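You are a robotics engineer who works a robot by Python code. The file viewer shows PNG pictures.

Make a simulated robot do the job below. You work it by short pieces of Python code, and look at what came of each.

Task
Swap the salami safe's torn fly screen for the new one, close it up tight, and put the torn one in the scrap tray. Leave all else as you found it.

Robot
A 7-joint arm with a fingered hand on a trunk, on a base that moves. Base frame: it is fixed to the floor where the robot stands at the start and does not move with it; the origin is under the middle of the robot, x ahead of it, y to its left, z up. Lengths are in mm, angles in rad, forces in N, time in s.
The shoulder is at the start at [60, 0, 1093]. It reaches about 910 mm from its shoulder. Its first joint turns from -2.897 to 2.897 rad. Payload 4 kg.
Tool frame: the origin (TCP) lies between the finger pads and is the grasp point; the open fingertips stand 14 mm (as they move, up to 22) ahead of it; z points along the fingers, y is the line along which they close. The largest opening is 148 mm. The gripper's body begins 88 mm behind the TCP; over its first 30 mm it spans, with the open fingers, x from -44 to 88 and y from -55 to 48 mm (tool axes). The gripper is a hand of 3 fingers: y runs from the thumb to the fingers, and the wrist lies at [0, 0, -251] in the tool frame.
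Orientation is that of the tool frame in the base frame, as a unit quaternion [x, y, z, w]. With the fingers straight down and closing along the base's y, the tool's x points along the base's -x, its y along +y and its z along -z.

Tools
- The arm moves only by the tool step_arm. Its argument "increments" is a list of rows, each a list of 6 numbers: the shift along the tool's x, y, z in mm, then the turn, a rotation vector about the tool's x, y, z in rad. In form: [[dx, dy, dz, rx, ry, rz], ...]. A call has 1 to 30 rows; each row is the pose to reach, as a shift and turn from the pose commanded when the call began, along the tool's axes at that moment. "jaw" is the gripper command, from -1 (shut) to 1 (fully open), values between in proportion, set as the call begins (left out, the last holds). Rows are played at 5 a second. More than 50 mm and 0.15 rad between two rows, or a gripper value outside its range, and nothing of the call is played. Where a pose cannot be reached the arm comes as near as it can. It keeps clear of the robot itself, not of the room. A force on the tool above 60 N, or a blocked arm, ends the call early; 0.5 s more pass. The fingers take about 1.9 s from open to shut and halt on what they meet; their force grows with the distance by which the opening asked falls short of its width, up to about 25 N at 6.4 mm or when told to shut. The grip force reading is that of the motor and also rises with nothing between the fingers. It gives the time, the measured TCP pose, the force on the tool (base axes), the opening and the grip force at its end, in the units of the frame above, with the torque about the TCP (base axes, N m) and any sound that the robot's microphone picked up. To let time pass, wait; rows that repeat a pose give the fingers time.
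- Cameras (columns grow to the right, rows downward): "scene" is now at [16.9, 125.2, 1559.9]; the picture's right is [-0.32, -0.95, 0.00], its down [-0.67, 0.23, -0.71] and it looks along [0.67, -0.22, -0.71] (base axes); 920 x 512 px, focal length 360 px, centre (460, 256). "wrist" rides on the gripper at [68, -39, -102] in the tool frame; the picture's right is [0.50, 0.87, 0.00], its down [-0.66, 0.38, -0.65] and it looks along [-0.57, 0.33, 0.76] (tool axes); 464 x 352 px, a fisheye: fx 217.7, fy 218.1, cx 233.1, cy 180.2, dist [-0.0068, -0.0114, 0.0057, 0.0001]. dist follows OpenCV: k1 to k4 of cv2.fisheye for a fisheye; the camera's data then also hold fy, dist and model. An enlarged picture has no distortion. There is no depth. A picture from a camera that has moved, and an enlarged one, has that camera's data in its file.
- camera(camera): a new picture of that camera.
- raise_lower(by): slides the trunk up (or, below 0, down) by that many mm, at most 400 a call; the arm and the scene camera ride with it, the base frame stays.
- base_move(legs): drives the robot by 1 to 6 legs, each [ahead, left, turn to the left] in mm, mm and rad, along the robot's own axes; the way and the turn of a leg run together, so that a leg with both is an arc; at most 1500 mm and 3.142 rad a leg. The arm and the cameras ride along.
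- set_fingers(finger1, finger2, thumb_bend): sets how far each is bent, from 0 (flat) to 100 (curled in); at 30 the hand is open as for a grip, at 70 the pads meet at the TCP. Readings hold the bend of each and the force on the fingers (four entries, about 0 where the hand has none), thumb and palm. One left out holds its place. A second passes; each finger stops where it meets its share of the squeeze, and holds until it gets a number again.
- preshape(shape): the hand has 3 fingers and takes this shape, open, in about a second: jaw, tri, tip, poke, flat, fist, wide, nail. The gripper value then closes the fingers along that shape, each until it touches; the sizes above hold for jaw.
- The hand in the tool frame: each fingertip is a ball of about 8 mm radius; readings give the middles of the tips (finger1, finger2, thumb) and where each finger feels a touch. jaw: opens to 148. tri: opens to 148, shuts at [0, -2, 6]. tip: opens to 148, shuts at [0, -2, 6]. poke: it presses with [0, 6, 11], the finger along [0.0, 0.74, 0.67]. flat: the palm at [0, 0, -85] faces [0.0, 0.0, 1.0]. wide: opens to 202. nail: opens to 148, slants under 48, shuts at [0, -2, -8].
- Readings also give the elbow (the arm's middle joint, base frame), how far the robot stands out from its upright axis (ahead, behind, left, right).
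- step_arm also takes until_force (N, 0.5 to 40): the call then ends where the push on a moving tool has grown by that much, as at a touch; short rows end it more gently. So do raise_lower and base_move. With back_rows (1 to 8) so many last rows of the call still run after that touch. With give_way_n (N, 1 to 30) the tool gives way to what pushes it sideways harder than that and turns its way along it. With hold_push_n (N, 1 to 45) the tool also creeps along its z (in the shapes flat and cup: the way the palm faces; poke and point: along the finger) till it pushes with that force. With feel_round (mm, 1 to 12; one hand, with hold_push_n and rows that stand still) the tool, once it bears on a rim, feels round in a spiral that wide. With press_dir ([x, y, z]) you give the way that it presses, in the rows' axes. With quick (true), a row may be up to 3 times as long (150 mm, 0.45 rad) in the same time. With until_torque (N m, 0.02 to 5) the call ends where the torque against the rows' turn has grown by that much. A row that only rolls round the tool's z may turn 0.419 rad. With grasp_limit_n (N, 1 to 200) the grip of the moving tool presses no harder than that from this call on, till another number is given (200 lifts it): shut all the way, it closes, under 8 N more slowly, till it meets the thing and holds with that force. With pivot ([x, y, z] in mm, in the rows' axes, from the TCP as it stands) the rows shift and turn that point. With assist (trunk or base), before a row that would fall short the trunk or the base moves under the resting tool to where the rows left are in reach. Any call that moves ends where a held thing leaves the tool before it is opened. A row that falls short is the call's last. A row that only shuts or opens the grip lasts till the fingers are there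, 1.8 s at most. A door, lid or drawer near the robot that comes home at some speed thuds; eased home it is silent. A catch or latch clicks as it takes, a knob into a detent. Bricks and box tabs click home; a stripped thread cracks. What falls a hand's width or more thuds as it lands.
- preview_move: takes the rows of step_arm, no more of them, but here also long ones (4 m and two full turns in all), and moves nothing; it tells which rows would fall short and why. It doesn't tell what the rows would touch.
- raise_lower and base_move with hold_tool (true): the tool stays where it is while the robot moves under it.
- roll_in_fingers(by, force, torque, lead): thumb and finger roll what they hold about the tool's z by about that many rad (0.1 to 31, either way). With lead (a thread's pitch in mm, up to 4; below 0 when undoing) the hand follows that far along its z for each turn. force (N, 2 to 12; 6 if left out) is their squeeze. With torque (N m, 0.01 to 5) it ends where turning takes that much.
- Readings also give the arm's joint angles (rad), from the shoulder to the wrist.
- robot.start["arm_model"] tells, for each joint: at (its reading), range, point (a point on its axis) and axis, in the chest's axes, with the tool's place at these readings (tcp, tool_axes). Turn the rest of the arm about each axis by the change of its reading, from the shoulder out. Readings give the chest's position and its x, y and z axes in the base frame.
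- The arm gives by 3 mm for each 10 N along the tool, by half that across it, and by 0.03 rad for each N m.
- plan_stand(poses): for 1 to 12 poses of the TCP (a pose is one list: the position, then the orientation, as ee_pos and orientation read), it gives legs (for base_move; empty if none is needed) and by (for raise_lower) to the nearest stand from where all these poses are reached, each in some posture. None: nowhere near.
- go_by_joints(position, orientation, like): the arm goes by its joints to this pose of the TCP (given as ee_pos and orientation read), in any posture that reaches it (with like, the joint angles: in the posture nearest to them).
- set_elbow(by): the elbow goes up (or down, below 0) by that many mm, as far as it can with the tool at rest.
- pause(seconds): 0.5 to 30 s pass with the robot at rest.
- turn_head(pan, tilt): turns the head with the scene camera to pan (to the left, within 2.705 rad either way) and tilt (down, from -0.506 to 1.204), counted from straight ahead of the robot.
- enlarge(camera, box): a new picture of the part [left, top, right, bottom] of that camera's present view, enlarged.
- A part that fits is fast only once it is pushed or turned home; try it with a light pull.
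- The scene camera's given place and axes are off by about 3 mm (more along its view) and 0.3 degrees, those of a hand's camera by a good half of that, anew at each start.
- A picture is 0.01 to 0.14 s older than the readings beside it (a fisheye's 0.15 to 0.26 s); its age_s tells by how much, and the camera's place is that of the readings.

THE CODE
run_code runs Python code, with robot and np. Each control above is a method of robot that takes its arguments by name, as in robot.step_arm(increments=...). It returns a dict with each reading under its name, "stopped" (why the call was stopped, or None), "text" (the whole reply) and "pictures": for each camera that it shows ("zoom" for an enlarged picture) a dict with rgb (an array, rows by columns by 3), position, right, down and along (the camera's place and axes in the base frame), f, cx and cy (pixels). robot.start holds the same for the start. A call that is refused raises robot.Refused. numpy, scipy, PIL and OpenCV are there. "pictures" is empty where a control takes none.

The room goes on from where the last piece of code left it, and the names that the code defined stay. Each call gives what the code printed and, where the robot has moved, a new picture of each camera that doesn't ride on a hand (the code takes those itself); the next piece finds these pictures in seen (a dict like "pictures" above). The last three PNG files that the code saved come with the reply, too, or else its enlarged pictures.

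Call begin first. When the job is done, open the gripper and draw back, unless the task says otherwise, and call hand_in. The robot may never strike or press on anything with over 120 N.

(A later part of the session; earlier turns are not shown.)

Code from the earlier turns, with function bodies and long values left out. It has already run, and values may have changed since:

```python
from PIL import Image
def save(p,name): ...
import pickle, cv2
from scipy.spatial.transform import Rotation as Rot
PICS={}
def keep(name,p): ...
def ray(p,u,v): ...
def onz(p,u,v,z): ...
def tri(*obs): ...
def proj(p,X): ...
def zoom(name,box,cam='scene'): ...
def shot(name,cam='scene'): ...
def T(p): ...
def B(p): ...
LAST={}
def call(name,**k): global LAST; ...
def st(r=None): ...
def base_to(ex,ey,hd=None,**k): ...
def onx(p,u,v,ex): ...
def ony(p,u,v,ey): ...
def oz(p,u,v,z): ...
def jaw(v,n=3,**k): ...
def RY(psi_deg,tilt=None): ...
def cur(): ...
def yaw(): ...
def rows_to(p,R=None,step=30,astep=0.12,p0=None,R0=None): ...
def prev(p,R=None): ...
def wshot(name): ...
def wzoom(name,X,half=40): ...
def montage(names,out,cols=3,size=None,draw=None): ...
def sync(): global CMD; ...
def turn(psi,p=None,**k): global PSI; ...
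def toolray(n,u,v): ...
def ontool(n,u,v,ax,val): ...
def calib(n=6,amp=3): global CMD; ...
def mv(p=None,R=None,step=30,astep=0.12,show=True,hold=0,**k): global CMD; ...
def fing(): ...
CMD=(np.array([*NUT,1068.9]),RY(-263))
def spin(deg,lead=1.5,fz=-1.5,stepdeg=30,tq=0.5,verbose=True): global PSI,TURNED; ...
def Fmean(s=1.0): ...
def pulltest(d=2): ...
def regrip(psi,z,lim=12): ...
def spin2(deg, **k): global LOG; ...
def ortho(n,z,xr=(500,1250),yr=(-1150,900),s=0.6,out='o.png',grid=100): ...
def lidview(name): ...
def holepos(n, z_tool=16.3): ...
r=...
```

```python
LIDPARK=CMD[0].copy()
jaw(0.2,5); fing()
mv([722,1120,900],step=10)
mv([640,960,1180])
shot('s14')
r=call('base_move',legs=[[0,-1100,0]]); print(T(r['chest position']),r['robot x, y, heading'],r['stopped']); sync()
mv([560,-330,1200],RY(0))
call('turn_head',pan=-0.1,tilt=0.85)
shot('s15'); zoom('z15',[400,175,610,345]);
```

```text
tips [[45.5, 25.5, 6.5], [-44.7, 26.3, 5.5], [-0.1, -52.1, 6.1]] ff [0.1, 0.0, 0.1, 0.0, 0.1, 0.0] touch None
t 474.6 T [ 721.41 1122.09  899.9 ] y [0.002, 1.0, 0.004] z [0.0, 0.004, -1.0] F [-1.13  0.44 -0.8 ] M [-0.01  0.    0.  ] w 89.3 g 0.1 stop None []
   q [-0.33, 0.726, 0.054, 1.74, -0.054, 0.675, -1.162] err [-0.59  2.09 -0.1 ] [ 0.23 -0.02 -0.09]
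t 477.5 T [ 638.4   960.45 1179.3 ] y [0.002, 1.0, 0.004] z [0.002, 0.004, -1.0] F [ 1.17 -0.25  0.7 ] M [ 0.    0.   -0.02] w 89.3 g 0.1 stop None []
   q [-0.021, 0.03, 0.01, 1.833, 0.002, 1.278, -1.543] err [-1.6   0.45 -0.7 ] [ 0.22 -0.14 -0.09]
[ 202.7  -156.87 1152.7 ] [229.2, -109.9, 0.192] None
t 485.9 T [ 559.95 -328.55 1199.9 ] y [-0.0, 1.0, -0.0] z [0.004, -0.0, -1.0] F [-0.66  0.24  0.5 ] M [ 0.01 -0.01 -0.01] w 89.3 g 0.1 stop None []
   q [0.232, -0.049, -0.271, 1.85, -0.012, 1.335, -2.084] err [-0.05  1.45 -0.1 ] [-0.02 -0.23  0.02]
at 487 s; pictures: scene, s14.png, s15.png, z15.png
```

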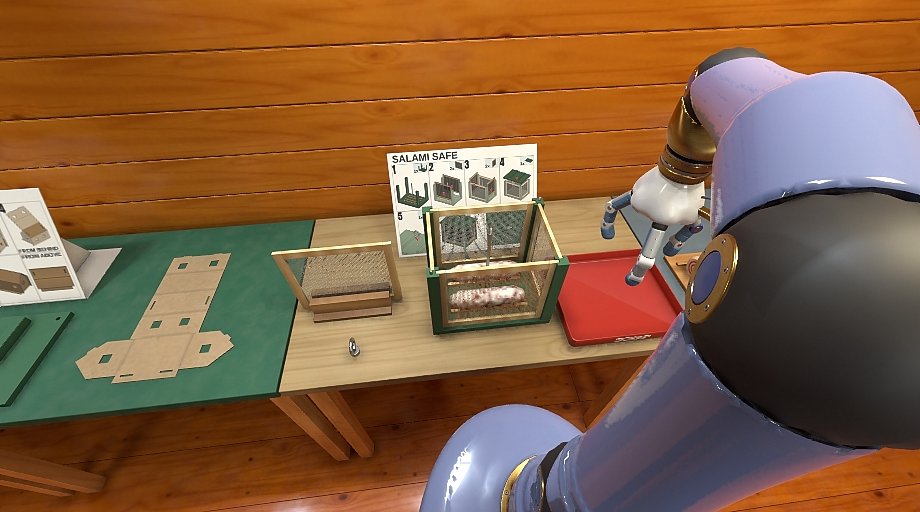

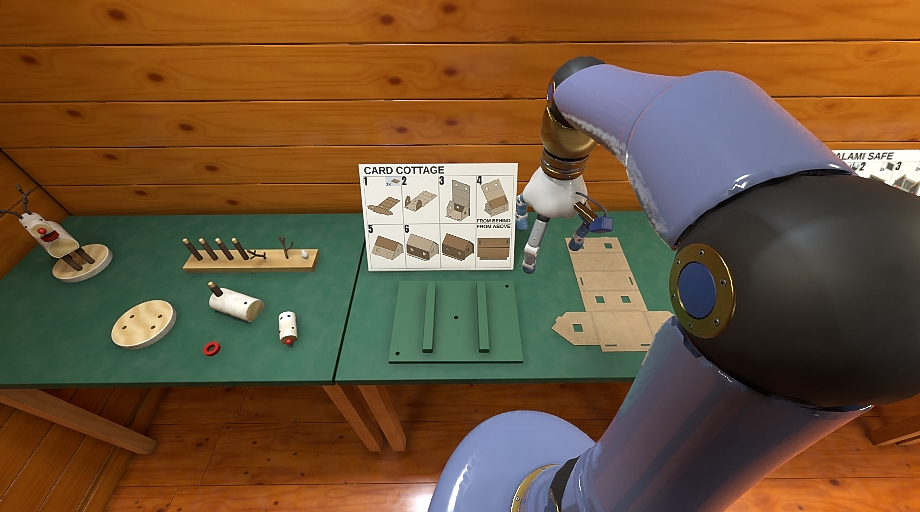

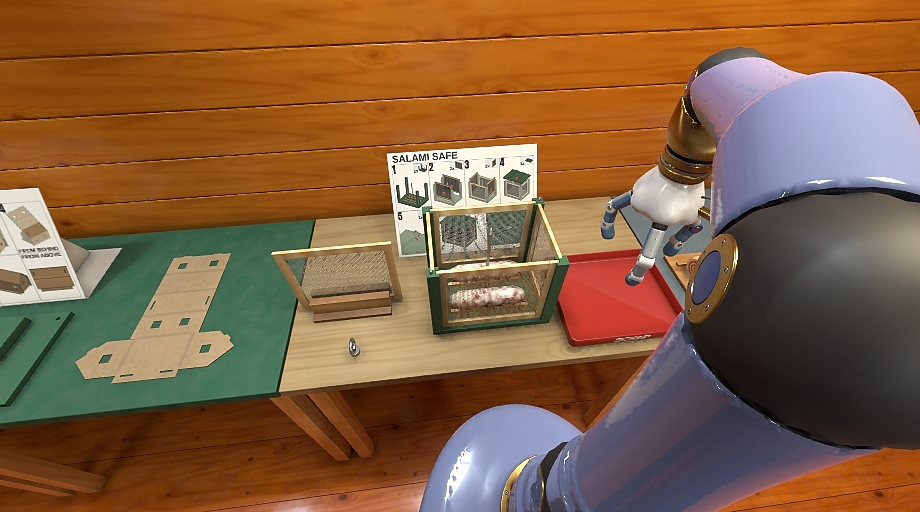

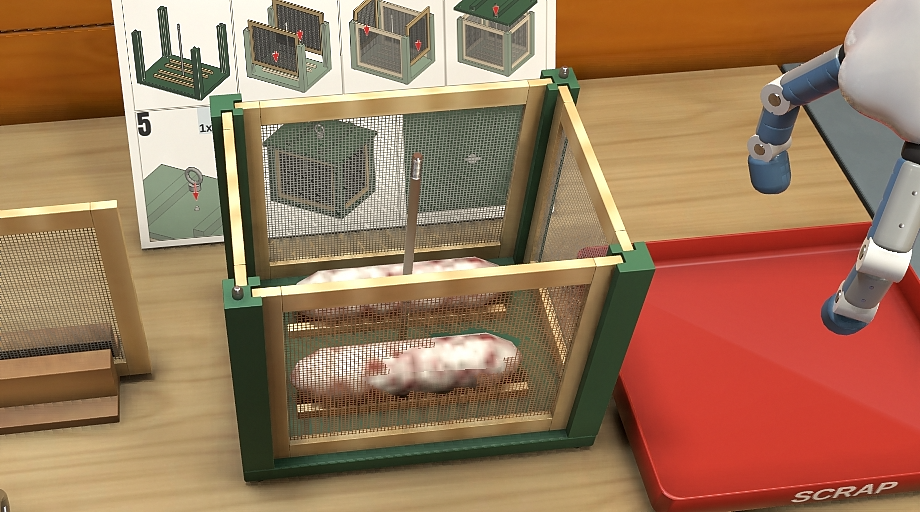

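```python
zoom('z15L',[415,255,465,285]); zoom('z15R',[530,245,580,275])
jaw(1)
names=[]
for i,(p,psi) in enumerate([([720,-130,1150],20),([700,10,1130],0),([690,-260,1130],-60),([660,-160,1130],-150)]):
    turn(psi,p,show=False); call('pause',seconds=0.6)
    for nm,X in (('L',[682,-12,1040]),('R',[682,-272,1040])):
        if wzoom(f'p{i}{nm}',X,30) is not None: names.append(f'p{i}{nm}')
    if i==0: wshot('w16')
montage(names,'m.png',cols=3)
```

```text
at 500 s; pictures: scene, z15R.png, w16.png, m.png
```

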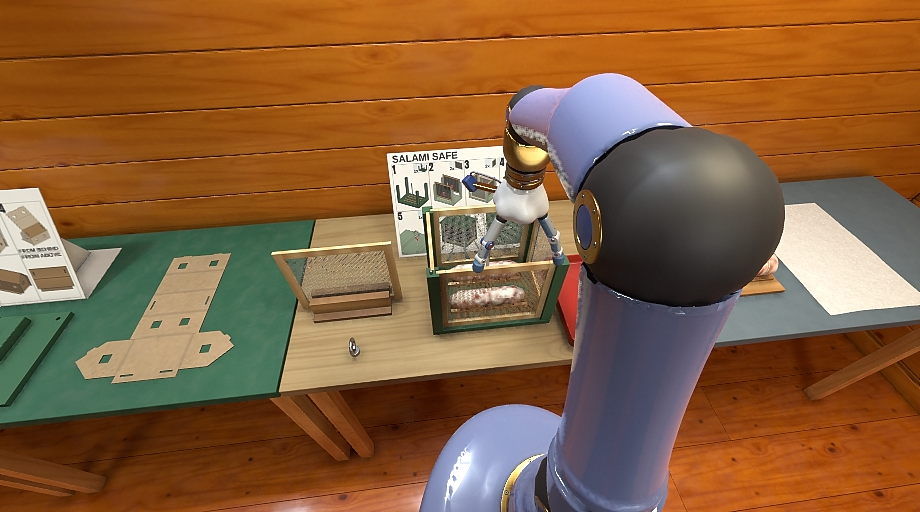

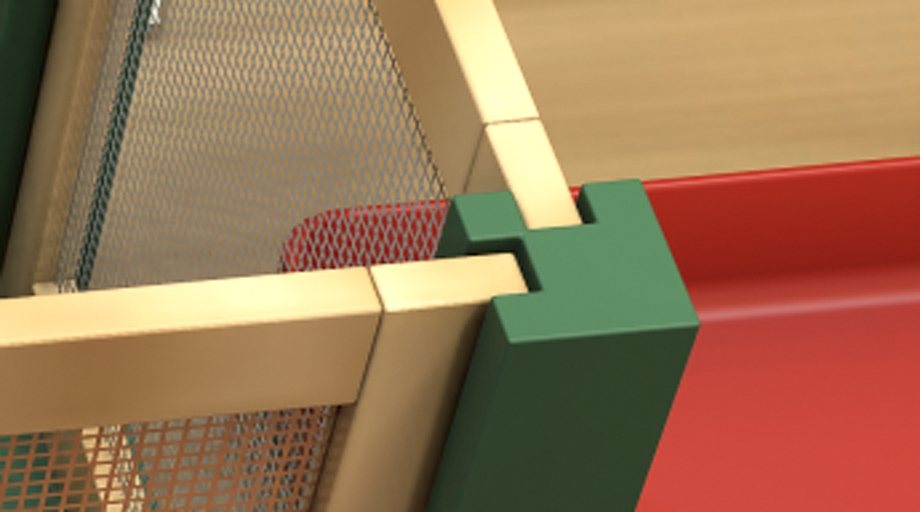

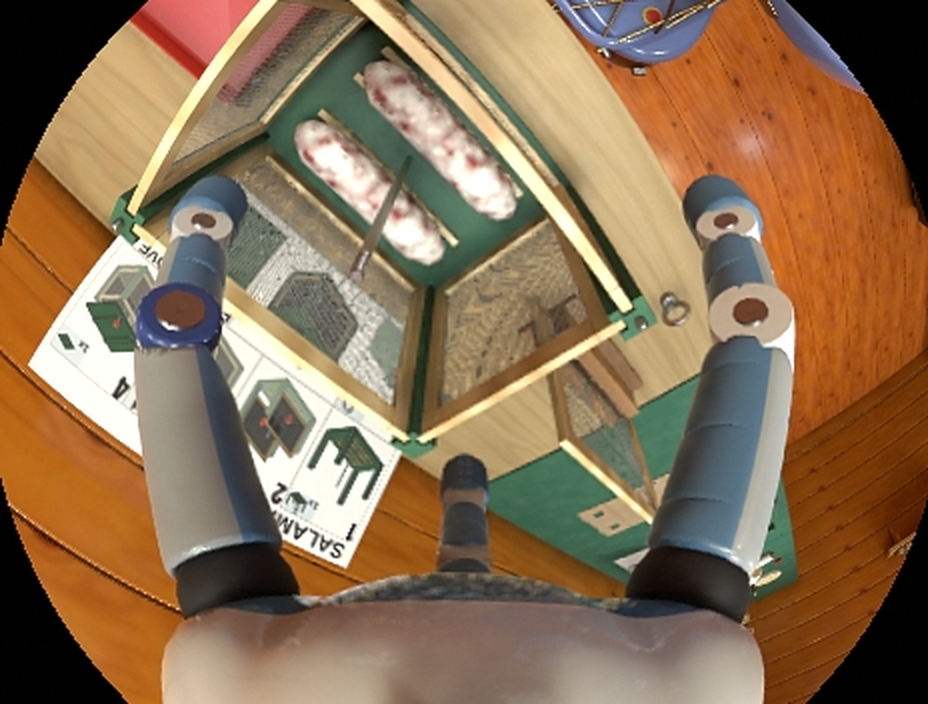

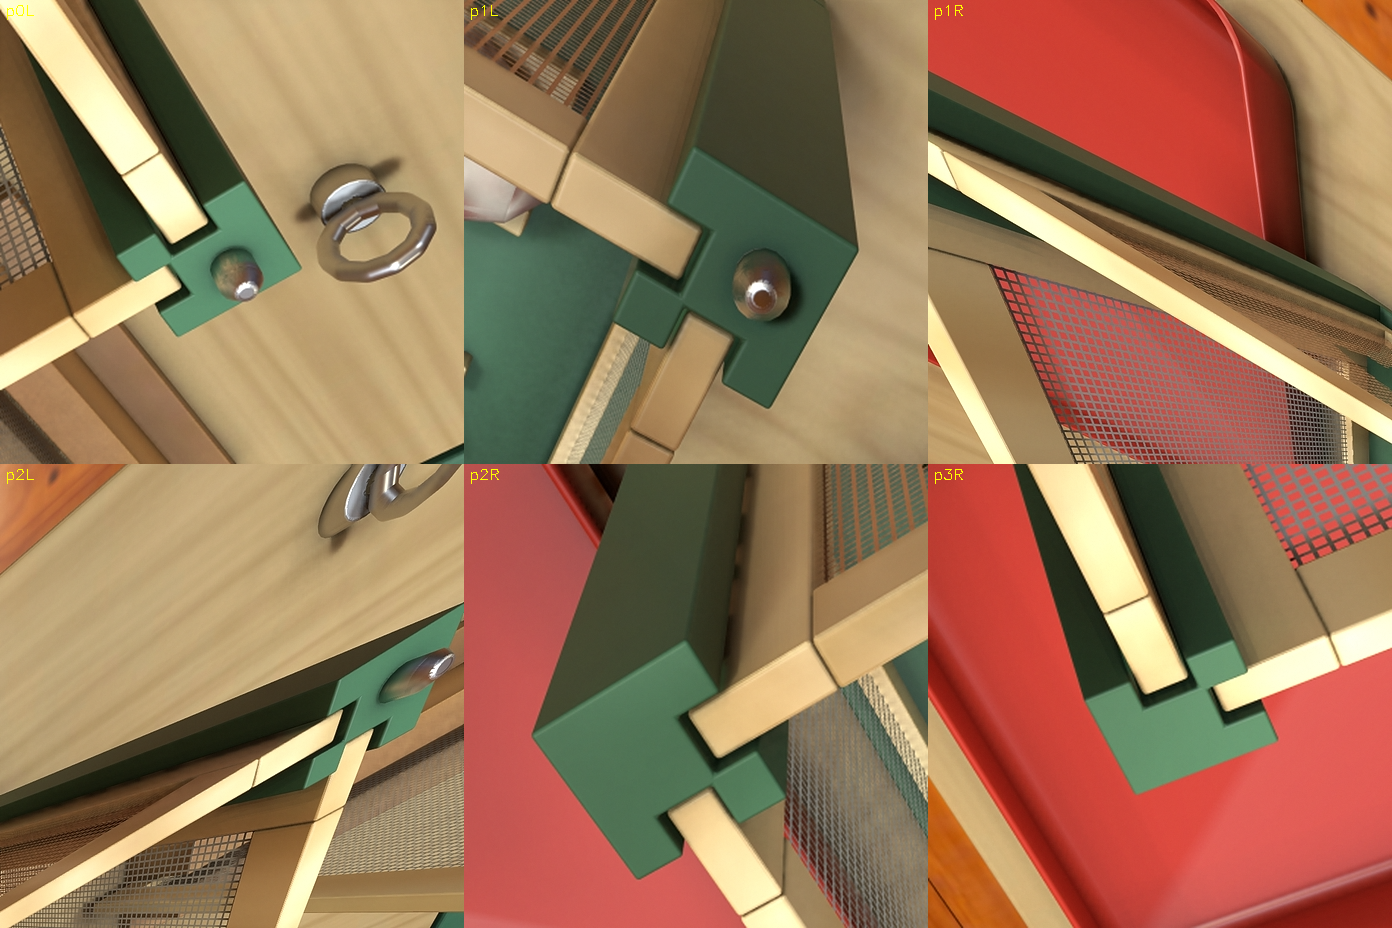

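```python
def both(nm,obs,z=1040):
    X,res=tri(*obs); print(nm,T(X),res,'| on z:',[oz(*o,z)[:2].round(1).tolist() for o in obs])
both('L outer',[('p0L',301,268),('p1L',394,248)])
both('L frontinner',[('p0L',245,181),('p1L',231,148),('p2L',336,219)])
both('L backouter',[('p0L',178,336),('p1L',305,408),('p2L',417,259)])
both('L gr front',[('p0L',219,228),('p1L',248,230)])
both('L gr back',[('p0L',171,257),('p1L',219,296)])
both('L scr front',[('p0L',207,223),('p1L',238,231)])
both('L scr back',[('p0L',172,244),('p1L',217,279)])
both('L pin top',[('p0L',246,291),('p1L',298,298),('p2L',441,199)],1049)
both('R outer',[('p2R',69,271),('p3R',208,330)])
both('R frontinner',[('p2R',222,176),('p3R',157,235)])
both('R backouter',[('p2R',175,415),('p3R',350,277)])
both('R gr front',[('p2R',215,247),('p3R',215,246)])
both('R gr back',[('p2R',249,309),('p3R',269,224)])
both('R scr front',[('p2R',226,251),('p3R',218,230)])
both('R scr back',[('p2R',254,293),('p3R',258,213)])
for k,uv in {'trayBL':(628,250),'trayBR':(818,213)}.items(): pass
ortho('s3',825,xr=(550,950),yr=(-720,-280),s=2,grid=50)
```

```text
L outer [ 671.22    6.69 1037.81] [0.0, 0.0] | on z: [[671.1, 4.7], [670.8, 6.3]]
L frontinner [ 671.76  -18.61 1036.82] [0.9, 0.0, 0.9] | on z: [[671.2, -20.3], [671.1, -18.7], [671.3, -22.8]]
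L backouter [ 696.78    7.12 1037.33] [0.2, 0.4, 0.4] | on z: [[696.4, 5.0], [696.2, 6.6], [695.4, 3.6]]
L gr front [ 679.31  -11.98 1037.85] [0.1, 0.1] | on z: [[679.1, -13.8], [678.8, -12.1]]
L gr back [ 689.16  -11.48 1037.64] [0.0, 0.0] | on z: [[688.9, -13.4], [688.5, -11.7]]
L scr front [ 680.62  -12.98 1036.01] [0.0, 0.0] | on z: [[680.4, -16.2], [679.6, -13.3]]
L scr back [ 687.81  -12.62 1035.8 ] [0.0, 0.0] | on z: [[687.4, -16.1], [686.6, -12.9]]
L pin top [ 681.15   -2.56 1045.54] [0.5, 0.5, 0.6] | on z: [[680.9, -5.1], [680.7, -3.1], [679.5, -7.3]]
R outer [ 672.88 -294.84 1037.23] [0.3, 0.3] | on z: [[672.4, -293.9], [673.0, -291.7]]
R frontinner [ 672.69 -269.34 1036.95] [0.3, 0.3] | on z: [[672.1, -268.7], [672.9, -266.4]]
R backouter [ 698.48 -294.61 1037.53] [0.3, 0.3] | on z: [[697.7, -293.8], [698.3, -291.8]]
R gr front [ 680.28 -275.39 1037.99] [0.1, 0.1] | on z: [[679.6, -274.8], [680.5, -273.5]]
R gr back [ 690.01 -276.14 1037.37] [0.3, 0.3] | on z: [[689.4, -275.6], [689.8, -273.4]]
R scr front [ 681.97 -274.9  1035.43] [0.3, 0.3] | on z: [[680.8, -273.8], [682.1, -270.4]]
R scr back [ 689.08 -274.84 1035.27] [0.4, 0.4] | on z: [[687.8, -273.7], [689.0, -270.2]]
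at 500 s; pictures: o.png
```

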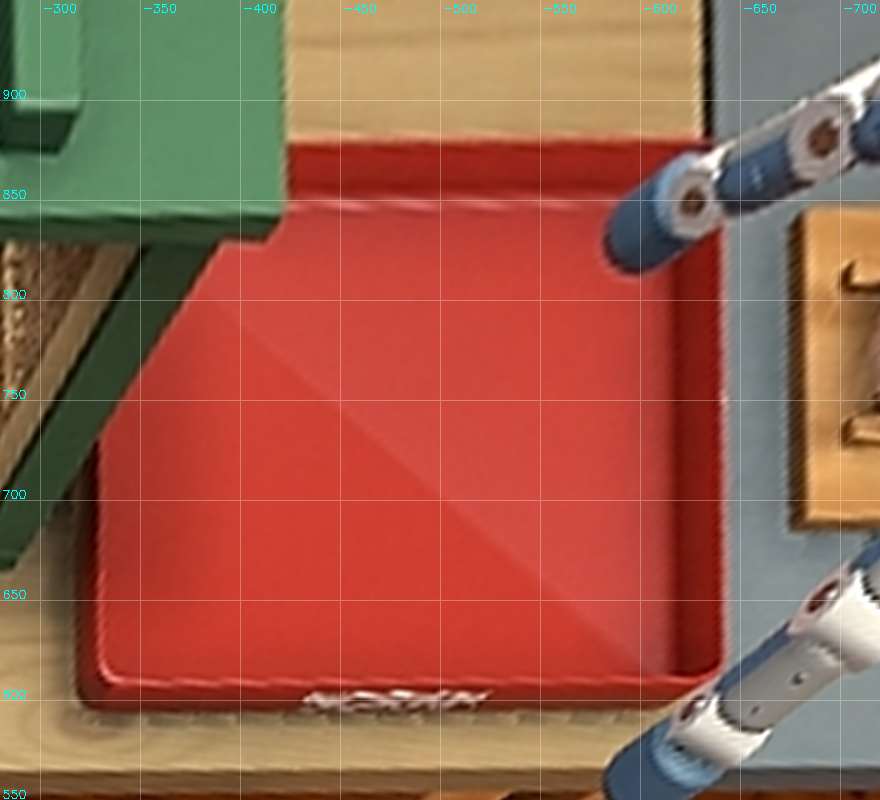

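```python
SLOT=np.array([684.7,-143.8])
turn(-90+0.2,[687,-143.8,1100],jaw=-0.35)
calib()
r=mv([687,-143.8,1033],step=5,until_force=3)
jaw(-1,8,grasp_limit_n=8); st(); fing(); print(Fmean())
wshot('w17'); zoom('z17',[420,190,590,340]);
```

```text
t 502.4 T [ 685.07 -143.32 1099.3 ] y [1.0, 0.004, -0.002] z [-0.002, -0.001, -1.0] F [-0.31 -0.04  0.7 ] M [ 0.02  0.02 -0.01] w 49.2 g 0.1 stop None []
   q [-0.265, 0.265, -0.262, 1.798, 0.072, 1.087, -0.037] err [-1.93  0.48 -0.7 ] [-0.07  0.09  0.02]
calib mean [-0.57  0.73  0.27] [-0.26  0.08 -0.31] sd [0.8  0.6  0.58] [0.06 0.06 0.08]
t 509.5 T [ 686.99 -142.91 1033.  ] y [1.0, 0.007, 0.002] z [0.002, 0.007, -1.0] F [ 0.55  0.19 -0.1 ] M [-0.   -0.02  0.03] w 46.9 g 0.0 stop None []
   q [-0.241, 0.354, -0.241, 1.897, 0.112, 0.901, -0.077] err [-0.01  0.89  0.  ] [ 0.39 -0.12  0.18]
t 512.3 T [ 687.64 -143.25 1031.8 ] y [1.0, 0.009, 0.002] z [0.002, 0.007, -1.0] F [ 2.99  0.6  -0.2 ] M [ 0.03 -0.03  0.06] w 9.8 g 8.3 stop None []
   tips [[4.8, 6.7, 5.1], [-10.1, 7.7, 3.6], [0.3, -11.4, 4.5]] ff [7.1, 3.7, 0.0, 0.1, 7.2, 0.0] touch [[3.9, 1.7, 5.6], [-8.2, 1.1, 4.3], [-0.2, -6.6, 4.8]]
(array([3.07, 1.5 , 0.5 ]), array([ 0.01, -0.  ,  0.03]))
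at 514 s; pictures: scene, w17.png, z17.png
```

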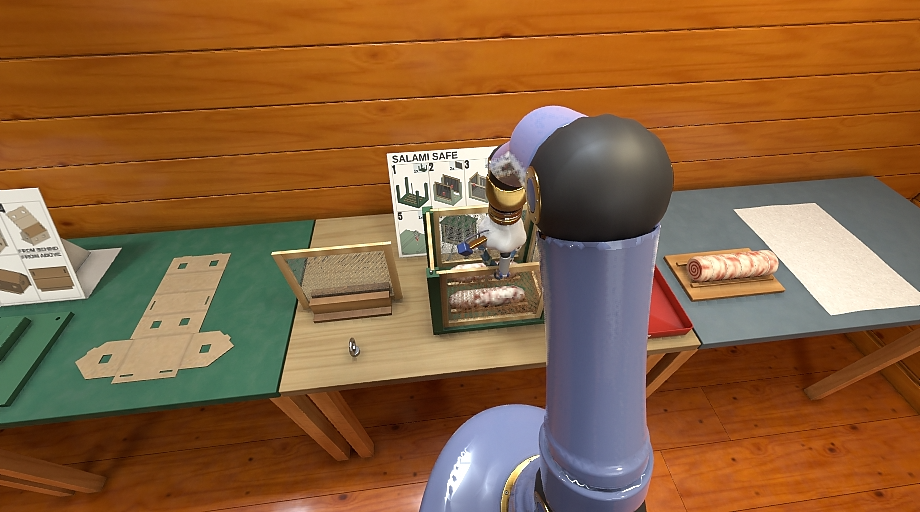

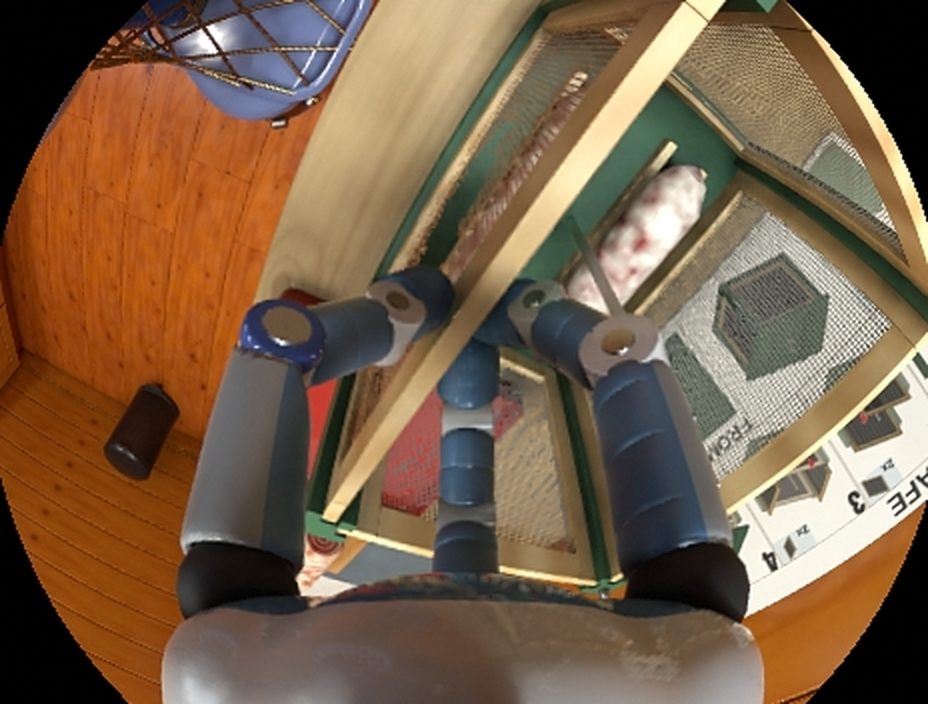

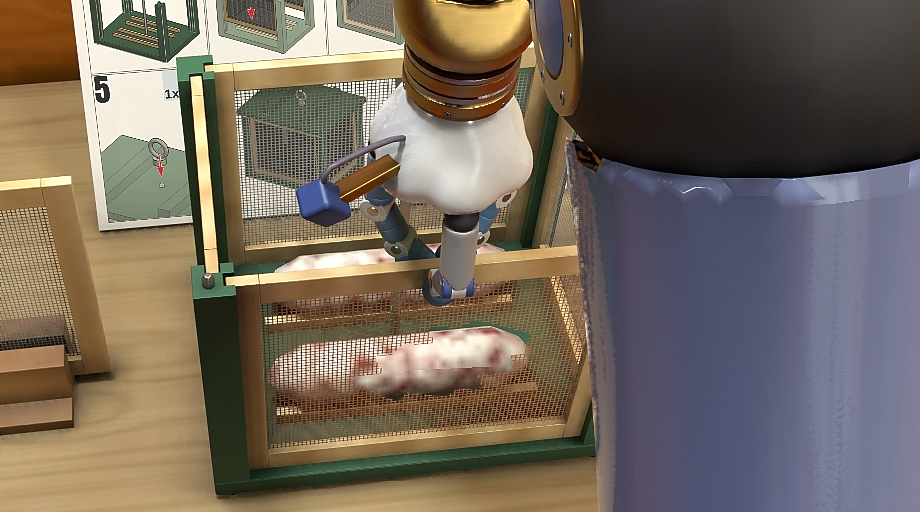

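```python
jaw(-1,5,grasp_limit_n=200); st(); fing(); F,M=Fmean(); print(F,M)
def follow(dz,step=2,uf=6,gain=0.12,verbose=True,F0=np.zeros(3)):
    F=T(LAST['wrist_force'])-F0
    c=np.array([np.clip(F[0]*gain,-.7,.7) if abs(F[0])>1 else 0,np.clip(F[1]*gain,-.7,.7) if abs(F[1])>1 else 0,dz])
    r=mv(CMD[0]+c,step=step,show=False,until_force=uf); s=r['stopped']
    F,M=Fmean(0.5)
    if verbose: print('cmd',CMD[0],'at',cur()[0],'F',F,'M',M,'w',r['width'],s)
    return s
for dz in [0,0,3,5,10,20,30]:
    if follow(dz if dz else 0.01,step=max(1,dz/6)): break
fing(); wshot('w18');
```

```text
t 515.1 T [ 688.15 -143.25 1031.4 ] y [1.0, 0.009, 0.002] z [0.002, 0.007, -1.0] F [ 3.7   1.07 -0.7 ] M [ 0.04 -0.01  0.08] w 9.7 g 24.9 stop None []
   tips [[4.4, 6.1, 5.7], [-7.4, 6.6, 2.8], [0.3, -11.8, 5.2]] ff [22.1, 18.1, 0.0, 0.0, 26.2, 0.0] touch [[2.2, 2.2, 5.5], [-5.2, 1.9, 3.6], [0.1, -6.8, 4.5]]
[ 3.71  0.14 -0.4 ] [ 0.03 -0.04  0.03]
cmd [ 687.44 -143.8  1033.01] at [ 688.34 -143.8  1033.4 ] F [ 1.2  -0.15 -0.2 ] M [ 0.01 -0.    0.03] w 9.4 None
cmd [ 687.59 -143.8  1033.02] at [ 688.54 -143.84 1033.5 ] F [ 1.69  0.77 -0.2 ] M [0.01 0.01 0.07] w 9.6 None
cmd [ 687.79 -143.8  1036.02] at [ 687.76 -142.66 1034.9 ] F [ 3.2   2.09 -1.2 ] M [ 0.04 -0.06  0.08] w 9.4 None
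cmd [ 688.17 -143.55 1041.02] at [ 687.43 -142.79 1040.2 ] F [ 3.24  0.34 -2.8 ] M [-0.   -0.06  0.12] w 9.1 None
cmd [ 688.56 -143.55 1051.02] at [ 688.47 -142.19 1050.8 ] F [ 0.69  0.88 -1.5 ] M [ 0.   -0.03  0.08] w 9.9 None
cmd [ 688.56 -143.55 1071.02] at [ 688.26 -141.74 1069.7 ] F [ 1.52  3.36 -2.4 ] M [ 0.04 -0.03  0.1 ] w 9.9 None
cmd [ 688.75 -143.15 1101.02] at [ 689.45 -142.4  1100.5 ] F [ 0.96 -0.3  -1.2 ] M [-0.01 -0.01  0.09] w 9.9 None
   tips [[2.5, 4.3, 5.6], [-9.2, 4.9, 2.7], [0.3, -11.8, 5.2]] ff [21.2, 19.0, 0.0, 0.1, 32.1, 0.1] touch [[2.2, 1.0, 5.0], [-7.6, 1.3, 4.9], [0.4, -8.3, 5.0]]
at 530 s; pictures: scene, w18.png
```

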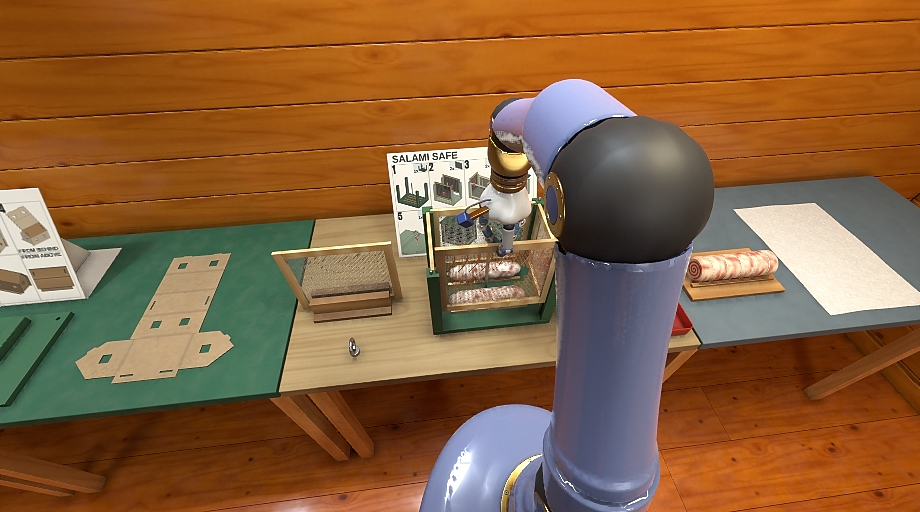

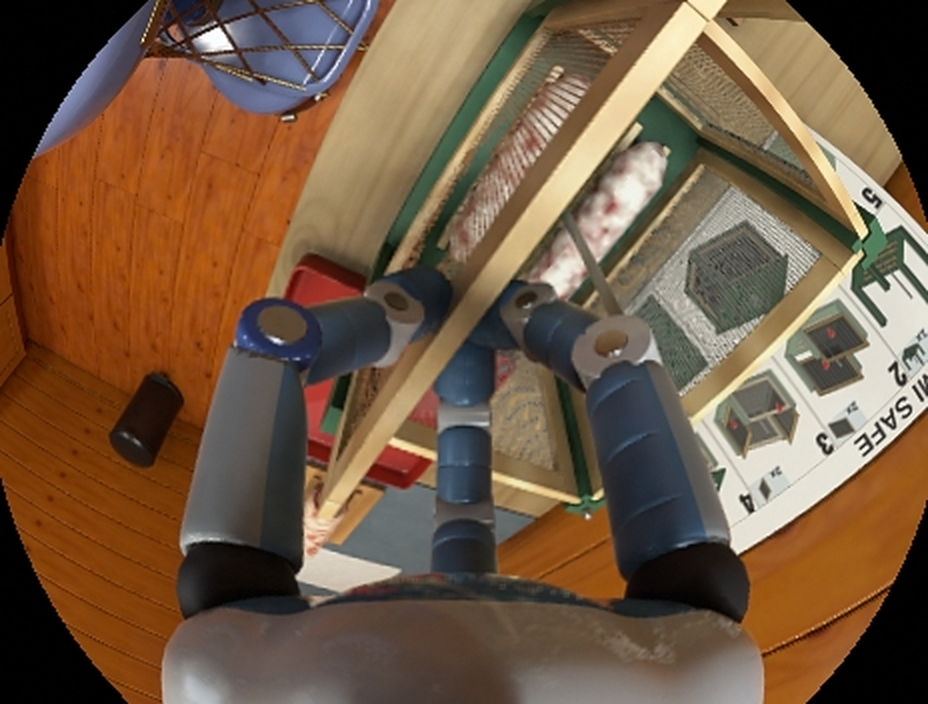

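```python
prev([688.7,-143.2,1290])
for dz in [35,35,35,25,15,15,20]:
    if follow(dz,step=max(1,dz/6)): break
fing(); wshot('w19'); zoom('z19',[400,130,640,340]);
```

```text
every row is in reach
fingertips at the last pose, as now bent (base frame): [[707.0, 4.0, 1285.0], [710.0, -7.0, 1287.0], [691.0, -2.0, 1285.0]]
cmd [ 688.75 -143.15 1136.02] at [ 688.31 -142.47 1135.3 ] F [-0.22 -0.57 -1.9 ] M [ 0.01 -0.06  0.11] w 9.9 None
cmd [ 688.75 -143.15 1171.02] at [ 689.29 -142.67 1170.2 ] F [ 0.2  -0.04 -0.3 ] M [-0.02 -0.04  0.09] w 9.9 None
cmd [ 688.75 -143.15 1206.02] at [ 689.16 -141.83 1206.5 ] F [-0.09 -0.9  -0.4 ] M [ 0.02 -0.06  0.1 ] w 9.9 None
cmd [ 688.75 -143.15 1231.02] at [ 688.85 -141.86 1230.8 ] F [ 0.25 -0.26 -0.4 ] M [-0.01 -0.06  0.08] w 9.9 None
cmd [ 688.75 -143.15 1246.02] at [ 688.36 -143.7  1246.3 ] F [-0.29  0.57  0.  ] M [ 0.05 -0.04  0.1 ] w 10.0 None
cmd [ 688.75 -143.15 1261.02] at [ 687.87 -143.6  1260.7 ] F [ 0.51 -0.   -1.3 ] M [0.01 0.03 0.01] w 10.1 None
cmd [ 688.75 -143.15 1281.02] at [ 687.99 -143.52 1280.1 ] F [-0.43 -0.11 -0.5 ] M [ 0.01 -0.01 -0.02] w 10.1 None
   tips [[1.0, 5.5, 3.4], [-10.5, 3.2, 3.6], [0.3, -11.8, 5.2]] ff [24.7, 19.2, 0.1, 0.1, 33.4, 0.0] touch [[1.1, 0.8, 4.4], [-8.0, -0.7, 4.7], [-0.2, -8.6, 4.6]]
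at 546 s; pictures: scene, w19.png, z19.png
```

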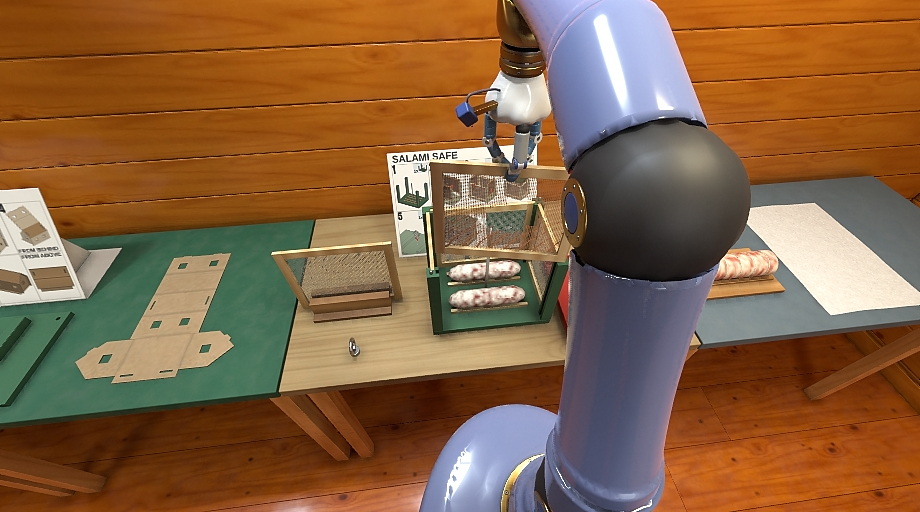

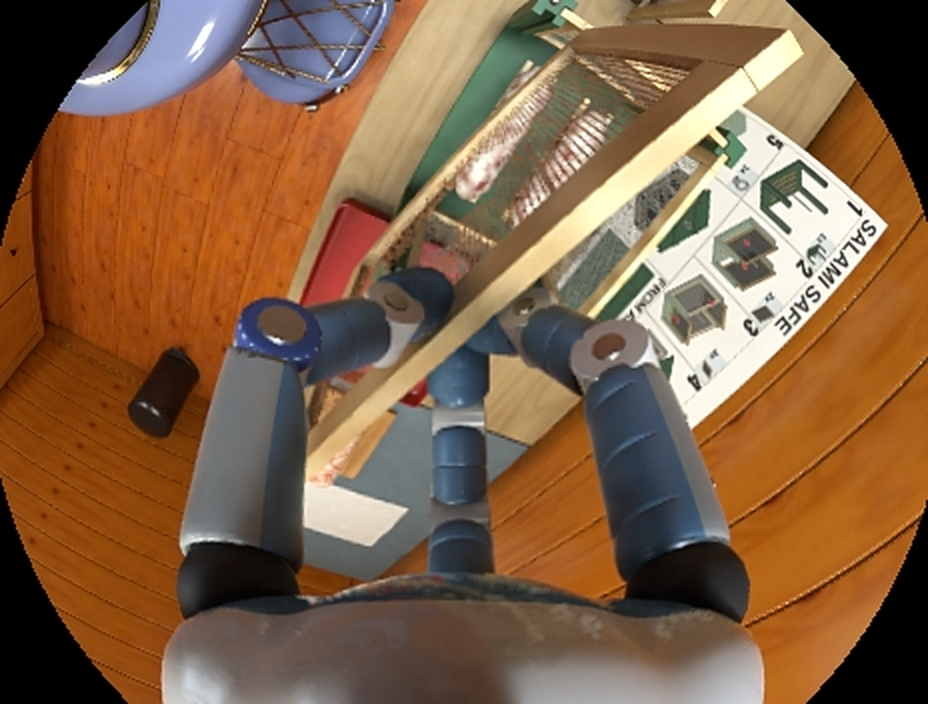

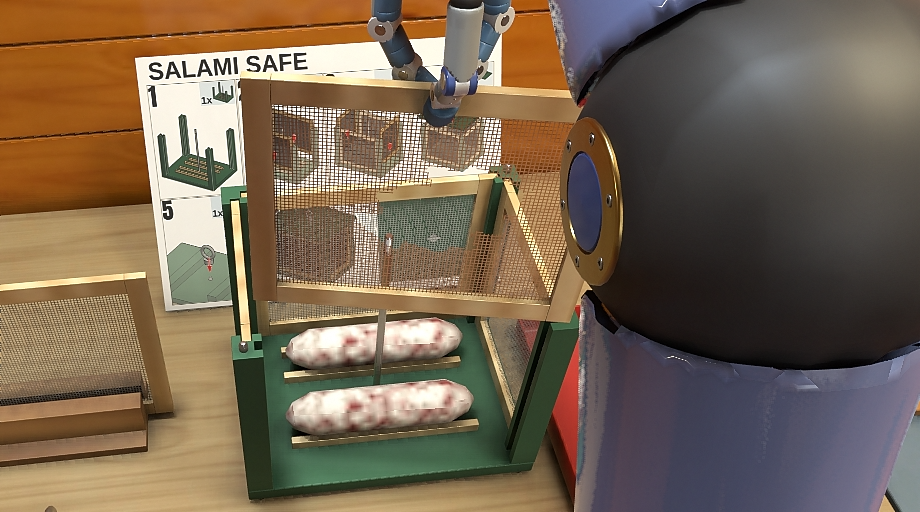

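```python
from scipy.optimize import least_squares
def toolproj(n,Xt):
    p=PICS[n]; P,R=p['tool']; return proj(p,B(P+R@np.array(Xt,float)))
def fit_screen(obs,W=261,H=215,t=7,x0=None,prior=True):
    # obs: (picture,(sx,sy,sz),u,v): sx=+-1 ends, sy=+-1 faces, sz=0 top,1 bottom; pose in the tool frame
    def pt(x,s): return x[:3]+Rot.from_rotvec(x[3:6]).apply([s[0]*W/2,s[1]*t/2,s[2]*H])
    def f(x):
        e=[]
        for n,s,u,v in obs:
            o,d=toolray(n,u,v); w=pt(x,s)-o; e+=list(w-d*(w@d))
        if prior: e+=[(x[1]+3.5)*0.3,(x[2]+4)*0.1]
        return e
    r=least_squares(f,np.array([0,-3,-4,0,0,0.]) if x0 is None else x0)
    print('screen top mid',r.x[:3],'rot deg',np.degrees(r.x[3:]),'res',np.linalg.norm(np.array(r.fun[:3*len(obs)]).reshape(-1,3),axis=1))
    return r.x
mv([600,-200,1290],step=15)
wshot('w20')
xs=fit_screen([('w19',(1,-1,0),783/2,28/2),('w19',(1,1,0),803/2,55/2),('w19',(1,-1,1),572/2,42/2),('w19',(-1,-1,1),358/2,268/2)])
def spt(s,x=None,W=261,H=215,t=7):
    x=xs if x is None else x
    return x[:3]+Rot.from_rotvec(x[3:6]).apply([s[0]*W/2,s[1]*t/2,s[2]*H])
def draw_screen(n,x=None):
    im=cv2.resize(PICS[n]['rgb'],None,fx=2,fy=2,interpolation=cv2.INTER_CUBIC)
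    for a,b in [((1,-1,0),(-1,-1,0)),((1,1,0),(-1,1,0)),((1,-1,1),(-1,-1,1)),((1,-1,0),(1,-1,1)),((-1,-1,0),(-1,-1,1))]:
        for s in np.linspace(0,1,30):
            u,v=toolproj(n,spt(np.array(a)*(1-s)+np.array(b)*s,x)); cv2.circle(im,(int(u*2),int(v*2)),1,(0,255,255),-1)
    Image.fromarray(im).save(n+'.png')
draw_screen('w20'); fing()
```

```text
t 548.4 T [ 599.72 -199.76 1289.3 ] y [1.0, 0.009, 0.003] z [0.003, 0.005, -1.0] F [ 0.97  0.72 -0.6 ] M [ 0.05 -0.02  0.  ] w 10.1 g 24.9 stop None []
   q [-0.176, -0.056, -0.284, 1.583, -0.01, 1.611, -0.129] err [-0.28  0.24 -0.7 ] [ 0.31 -0.19  0.34]
screen top mid [16.31 11.23 16.28] rot deg [ 2.82 -5.92 13.13] res [1.51 3.98 4.66 3.26]
   tips [[1.0, 5.5, 3.4], [-10.5, 3.2, 3.6], [0.3, -11.8, 5.2]] ff [25.4, 18.6, 0.0, 0.0, 33.7, 0.0] touch [[1.1, 1.0, 4.7], [-8.4, -0.3, 5.7], [-0.8, -8.3, 5.5]]
at 549 s; pictures: scene, w20.png
```

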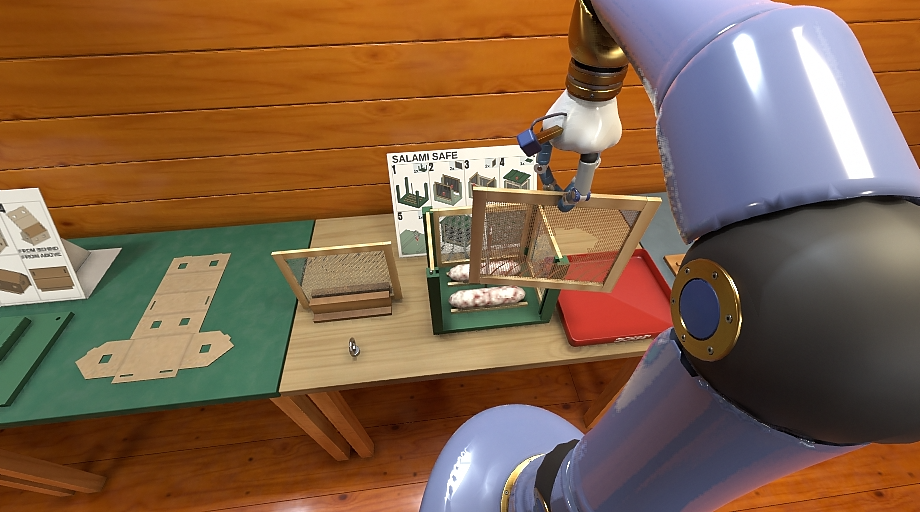

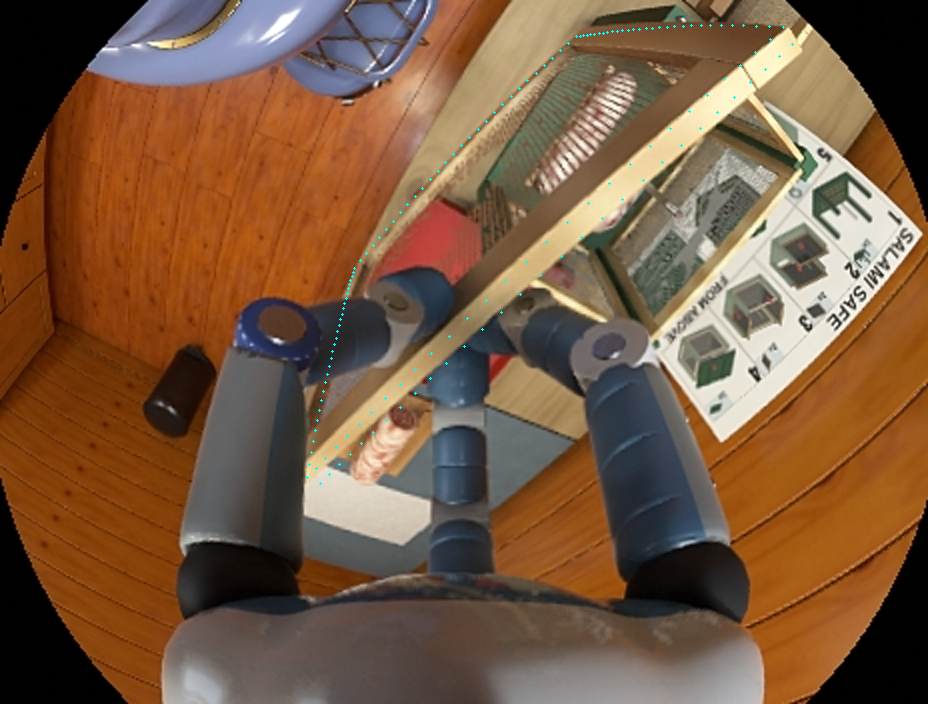

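```python
q=zoom('z20',[455,170,675,300]); q['tool']=cur()
ns=[]
for i,(u,v) in enumerate([(395,25),(286,25),(180,135),(158,235)]):
    q=robot.enlarge(camera='wrist',box=[u-25,max(v-25,0),u+25,max(v-25,0)+50])['pictures']['zoom']; q['tool']=cur(); PICS[f'k{i}']=q; ns.append(f'k{i}')
montage(ns,'m.png',cols=2)
```

```text
at 549 s; pictures: z20.png, m.png
```

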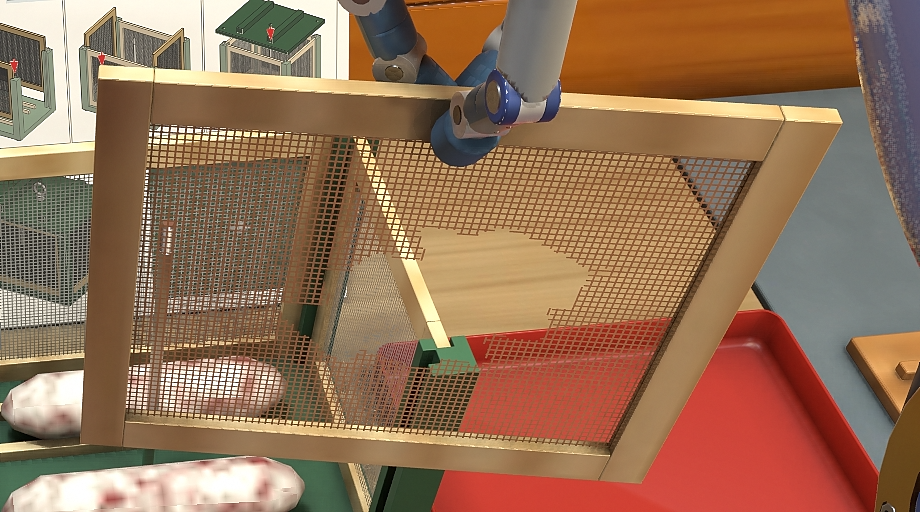

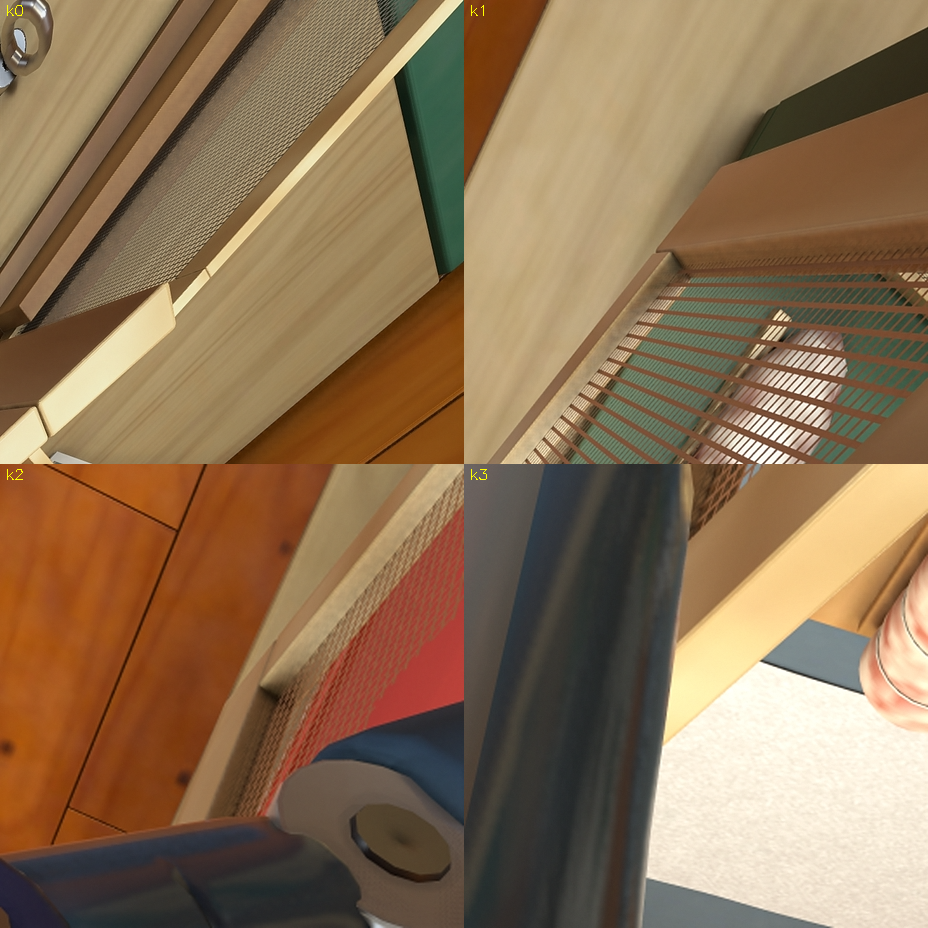

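```python
obs=[('k0',(1,-1,0),170,283),('k0',(1,1,0),175,324),('k1',(1,-1,1),257,168),('k2',(-1,-1,1),245,222),
('z20',(1,-1,0),99,80),('z20',(-1,-1,0),842,124),('z20',(1,-1,1),79,444),('z20',(-1,-1,1),641,483)]
for H in (210,215,220): xs=fit_screen(obs,W=260,H=H)
print(tri(('k0',170,283),('z20',99,80)),tri(('k1',257,168),('z20',79,444)),tri(('k2',245,222),('z20',641,483)))
```

```text
screen top mid [-3.58 -1.32 -2.81] rot deg [ 0.56  1.04 10.76] res [0.98 1.31 3.41 5.09 1.97 2.18 1.14 0.78]
screen top mid [-3.41 -2.25 -4.49] rot deg [-0.01  0.82 10.88] res [1.05 1.49 2.15 4.28 1.44 1.43 1.94 1.88]
screen top mid [-3.24 -3.2  -6.16] rot deg [-0.57  0.62 11.  ] res [1.55 1.97 1.73 3.71 0.96 1.6  3.02 3.04]
(array([ 619.36,   53.16, 1297.02]), [1.2, 1.2]) (array([ 618.58,   55.98, 1084.67]), [1.4, 1.4]) (array([ 623.95, -199.78, 1078.9 ]), [2.9, 2.9])
at 549 s; pictures: none, as the robot has not moved
```

```python
xs=fit_screen(obs,W=260,H=215)
def hand_for(bottom,alpha,x=None,swivel=0,yaw=0):
    x=xs if x is None else x
    Rs=Rot.from_euler('y',-alpha,degrees=True).as_matrix()@RY(-90+yaw)
    top=np.array(bottom,float)-Rs@[0,0,215]
    grip=top+Rs@[0,0,10]
    Rrel=Rot.from_rotvec(x[3:]).as_matrix()
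    R=Rot.from_euler('y',swivel,degrees=True).as_matrix()@Rs@Rrel.T
    return grip-R@(x[:3]+Rrel@[0,0,10]),R
mv([640,-200,1290],RY(-79.1),step=15)
r=call('base_move',legs=[[-70,-280,0]]); print(T(r['chest position']),r['stopped'],r['stands out']); sync()
p,R=hand_for([700,-487,960],0); mv(p,R,step=15)
r=call('raise_lower',by=-200,hold_tool=True); print(r['text']); sync()
shot('s21');
```

```text
screen top mid [-3.41 -2.25 -4.49] rot deg [-0.01  0.82 10.88] res [1.05 1.49 2.15 4.28 1.44 1.43 1.94 1.88]
t 550.1 T [ 641.7  -201.28 1289.2 ] y [0.981, 0.194, 0.002] z [0.001, 0.004, -1.0] F [-0.13  0.33 -1.3 ] M [ 0.02  0.04 -0.02] w 10.1 g 24.9 stop None []
   q [-0.162, 0.075, -0.293, 1.443, 0.026, 1.625, -0.337] err [ 1.7  -1.28 -0.8 ] [ 0.24 -0.08  0.3 ]
[ 129.14 -429.28 1152.7 ] None [490.0, 347.0, 327.0, 324.0]
t 555.6 T [ 701.45 -483.97 1171.6 ] y [0.982, 0.187, 0.0] z [0.003, -0.014, -1.0] F [ 1.09 -0.64 -1.5 ] M [-0.01 -0.03  0.  ] w 10.1 g 24.6 stop None []
   q [-0.087, 0.497, -0.278, 1.232, 0.119, 1.424, -0.374] err [-0.12 -0.68  1.14] [ 0.01 -0.09 -0.1 ]
time: 558.2
ee_pos: [785.9, -329.7, 1170.9]
orientation: [0.555, 0.832, -0.004, 0.007]
wrist_force: [0.1, 0.4, -1.8]
wrist_torque: [0.01, 0.02, 0.0]
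width: 10.2
grasp_force: 24.7
shape: jaw
bend: [72.0, 70.0, 66.0]
finger forces: [25.4, 19.5, 0.0, 0.0, 33.4, 0.0]
fingertips: [[2.5, 4.5, 4.2], [-9.9, 3.4, 3.3], [0.3, -11.8, 5.2]]
touch: [[0.7, 0.9, 4.6], [-8.3, -0.8, 4.7], [-1.5, -7.8, 5.0]]
joint angles: [-0.021, 0.607, -0.279, 0.651, 0.152, 1.892, -0.36]
elbow: [490.6, -343.6, 1285.9]
out of reach, approached as far as the arm can: row 1
trunk travel left (down, up): [-461.0, 129.0]
robot x, y, heading: [214.1, -390.6, 0.195]
stands out: [624.0, 347.0, 327.0, 324.0]
chest position: [212.3, -394.0, 1028.7]
chest axes: [[0.9809, 0.1946, -0.0002], [-0.1946, 0.9809, -0.0001], [0.0002, 0.0001, 1.0]]
head pan, tilt: [-0.099, 0.85]
at 558 s; pictures: scene, s21.png
```

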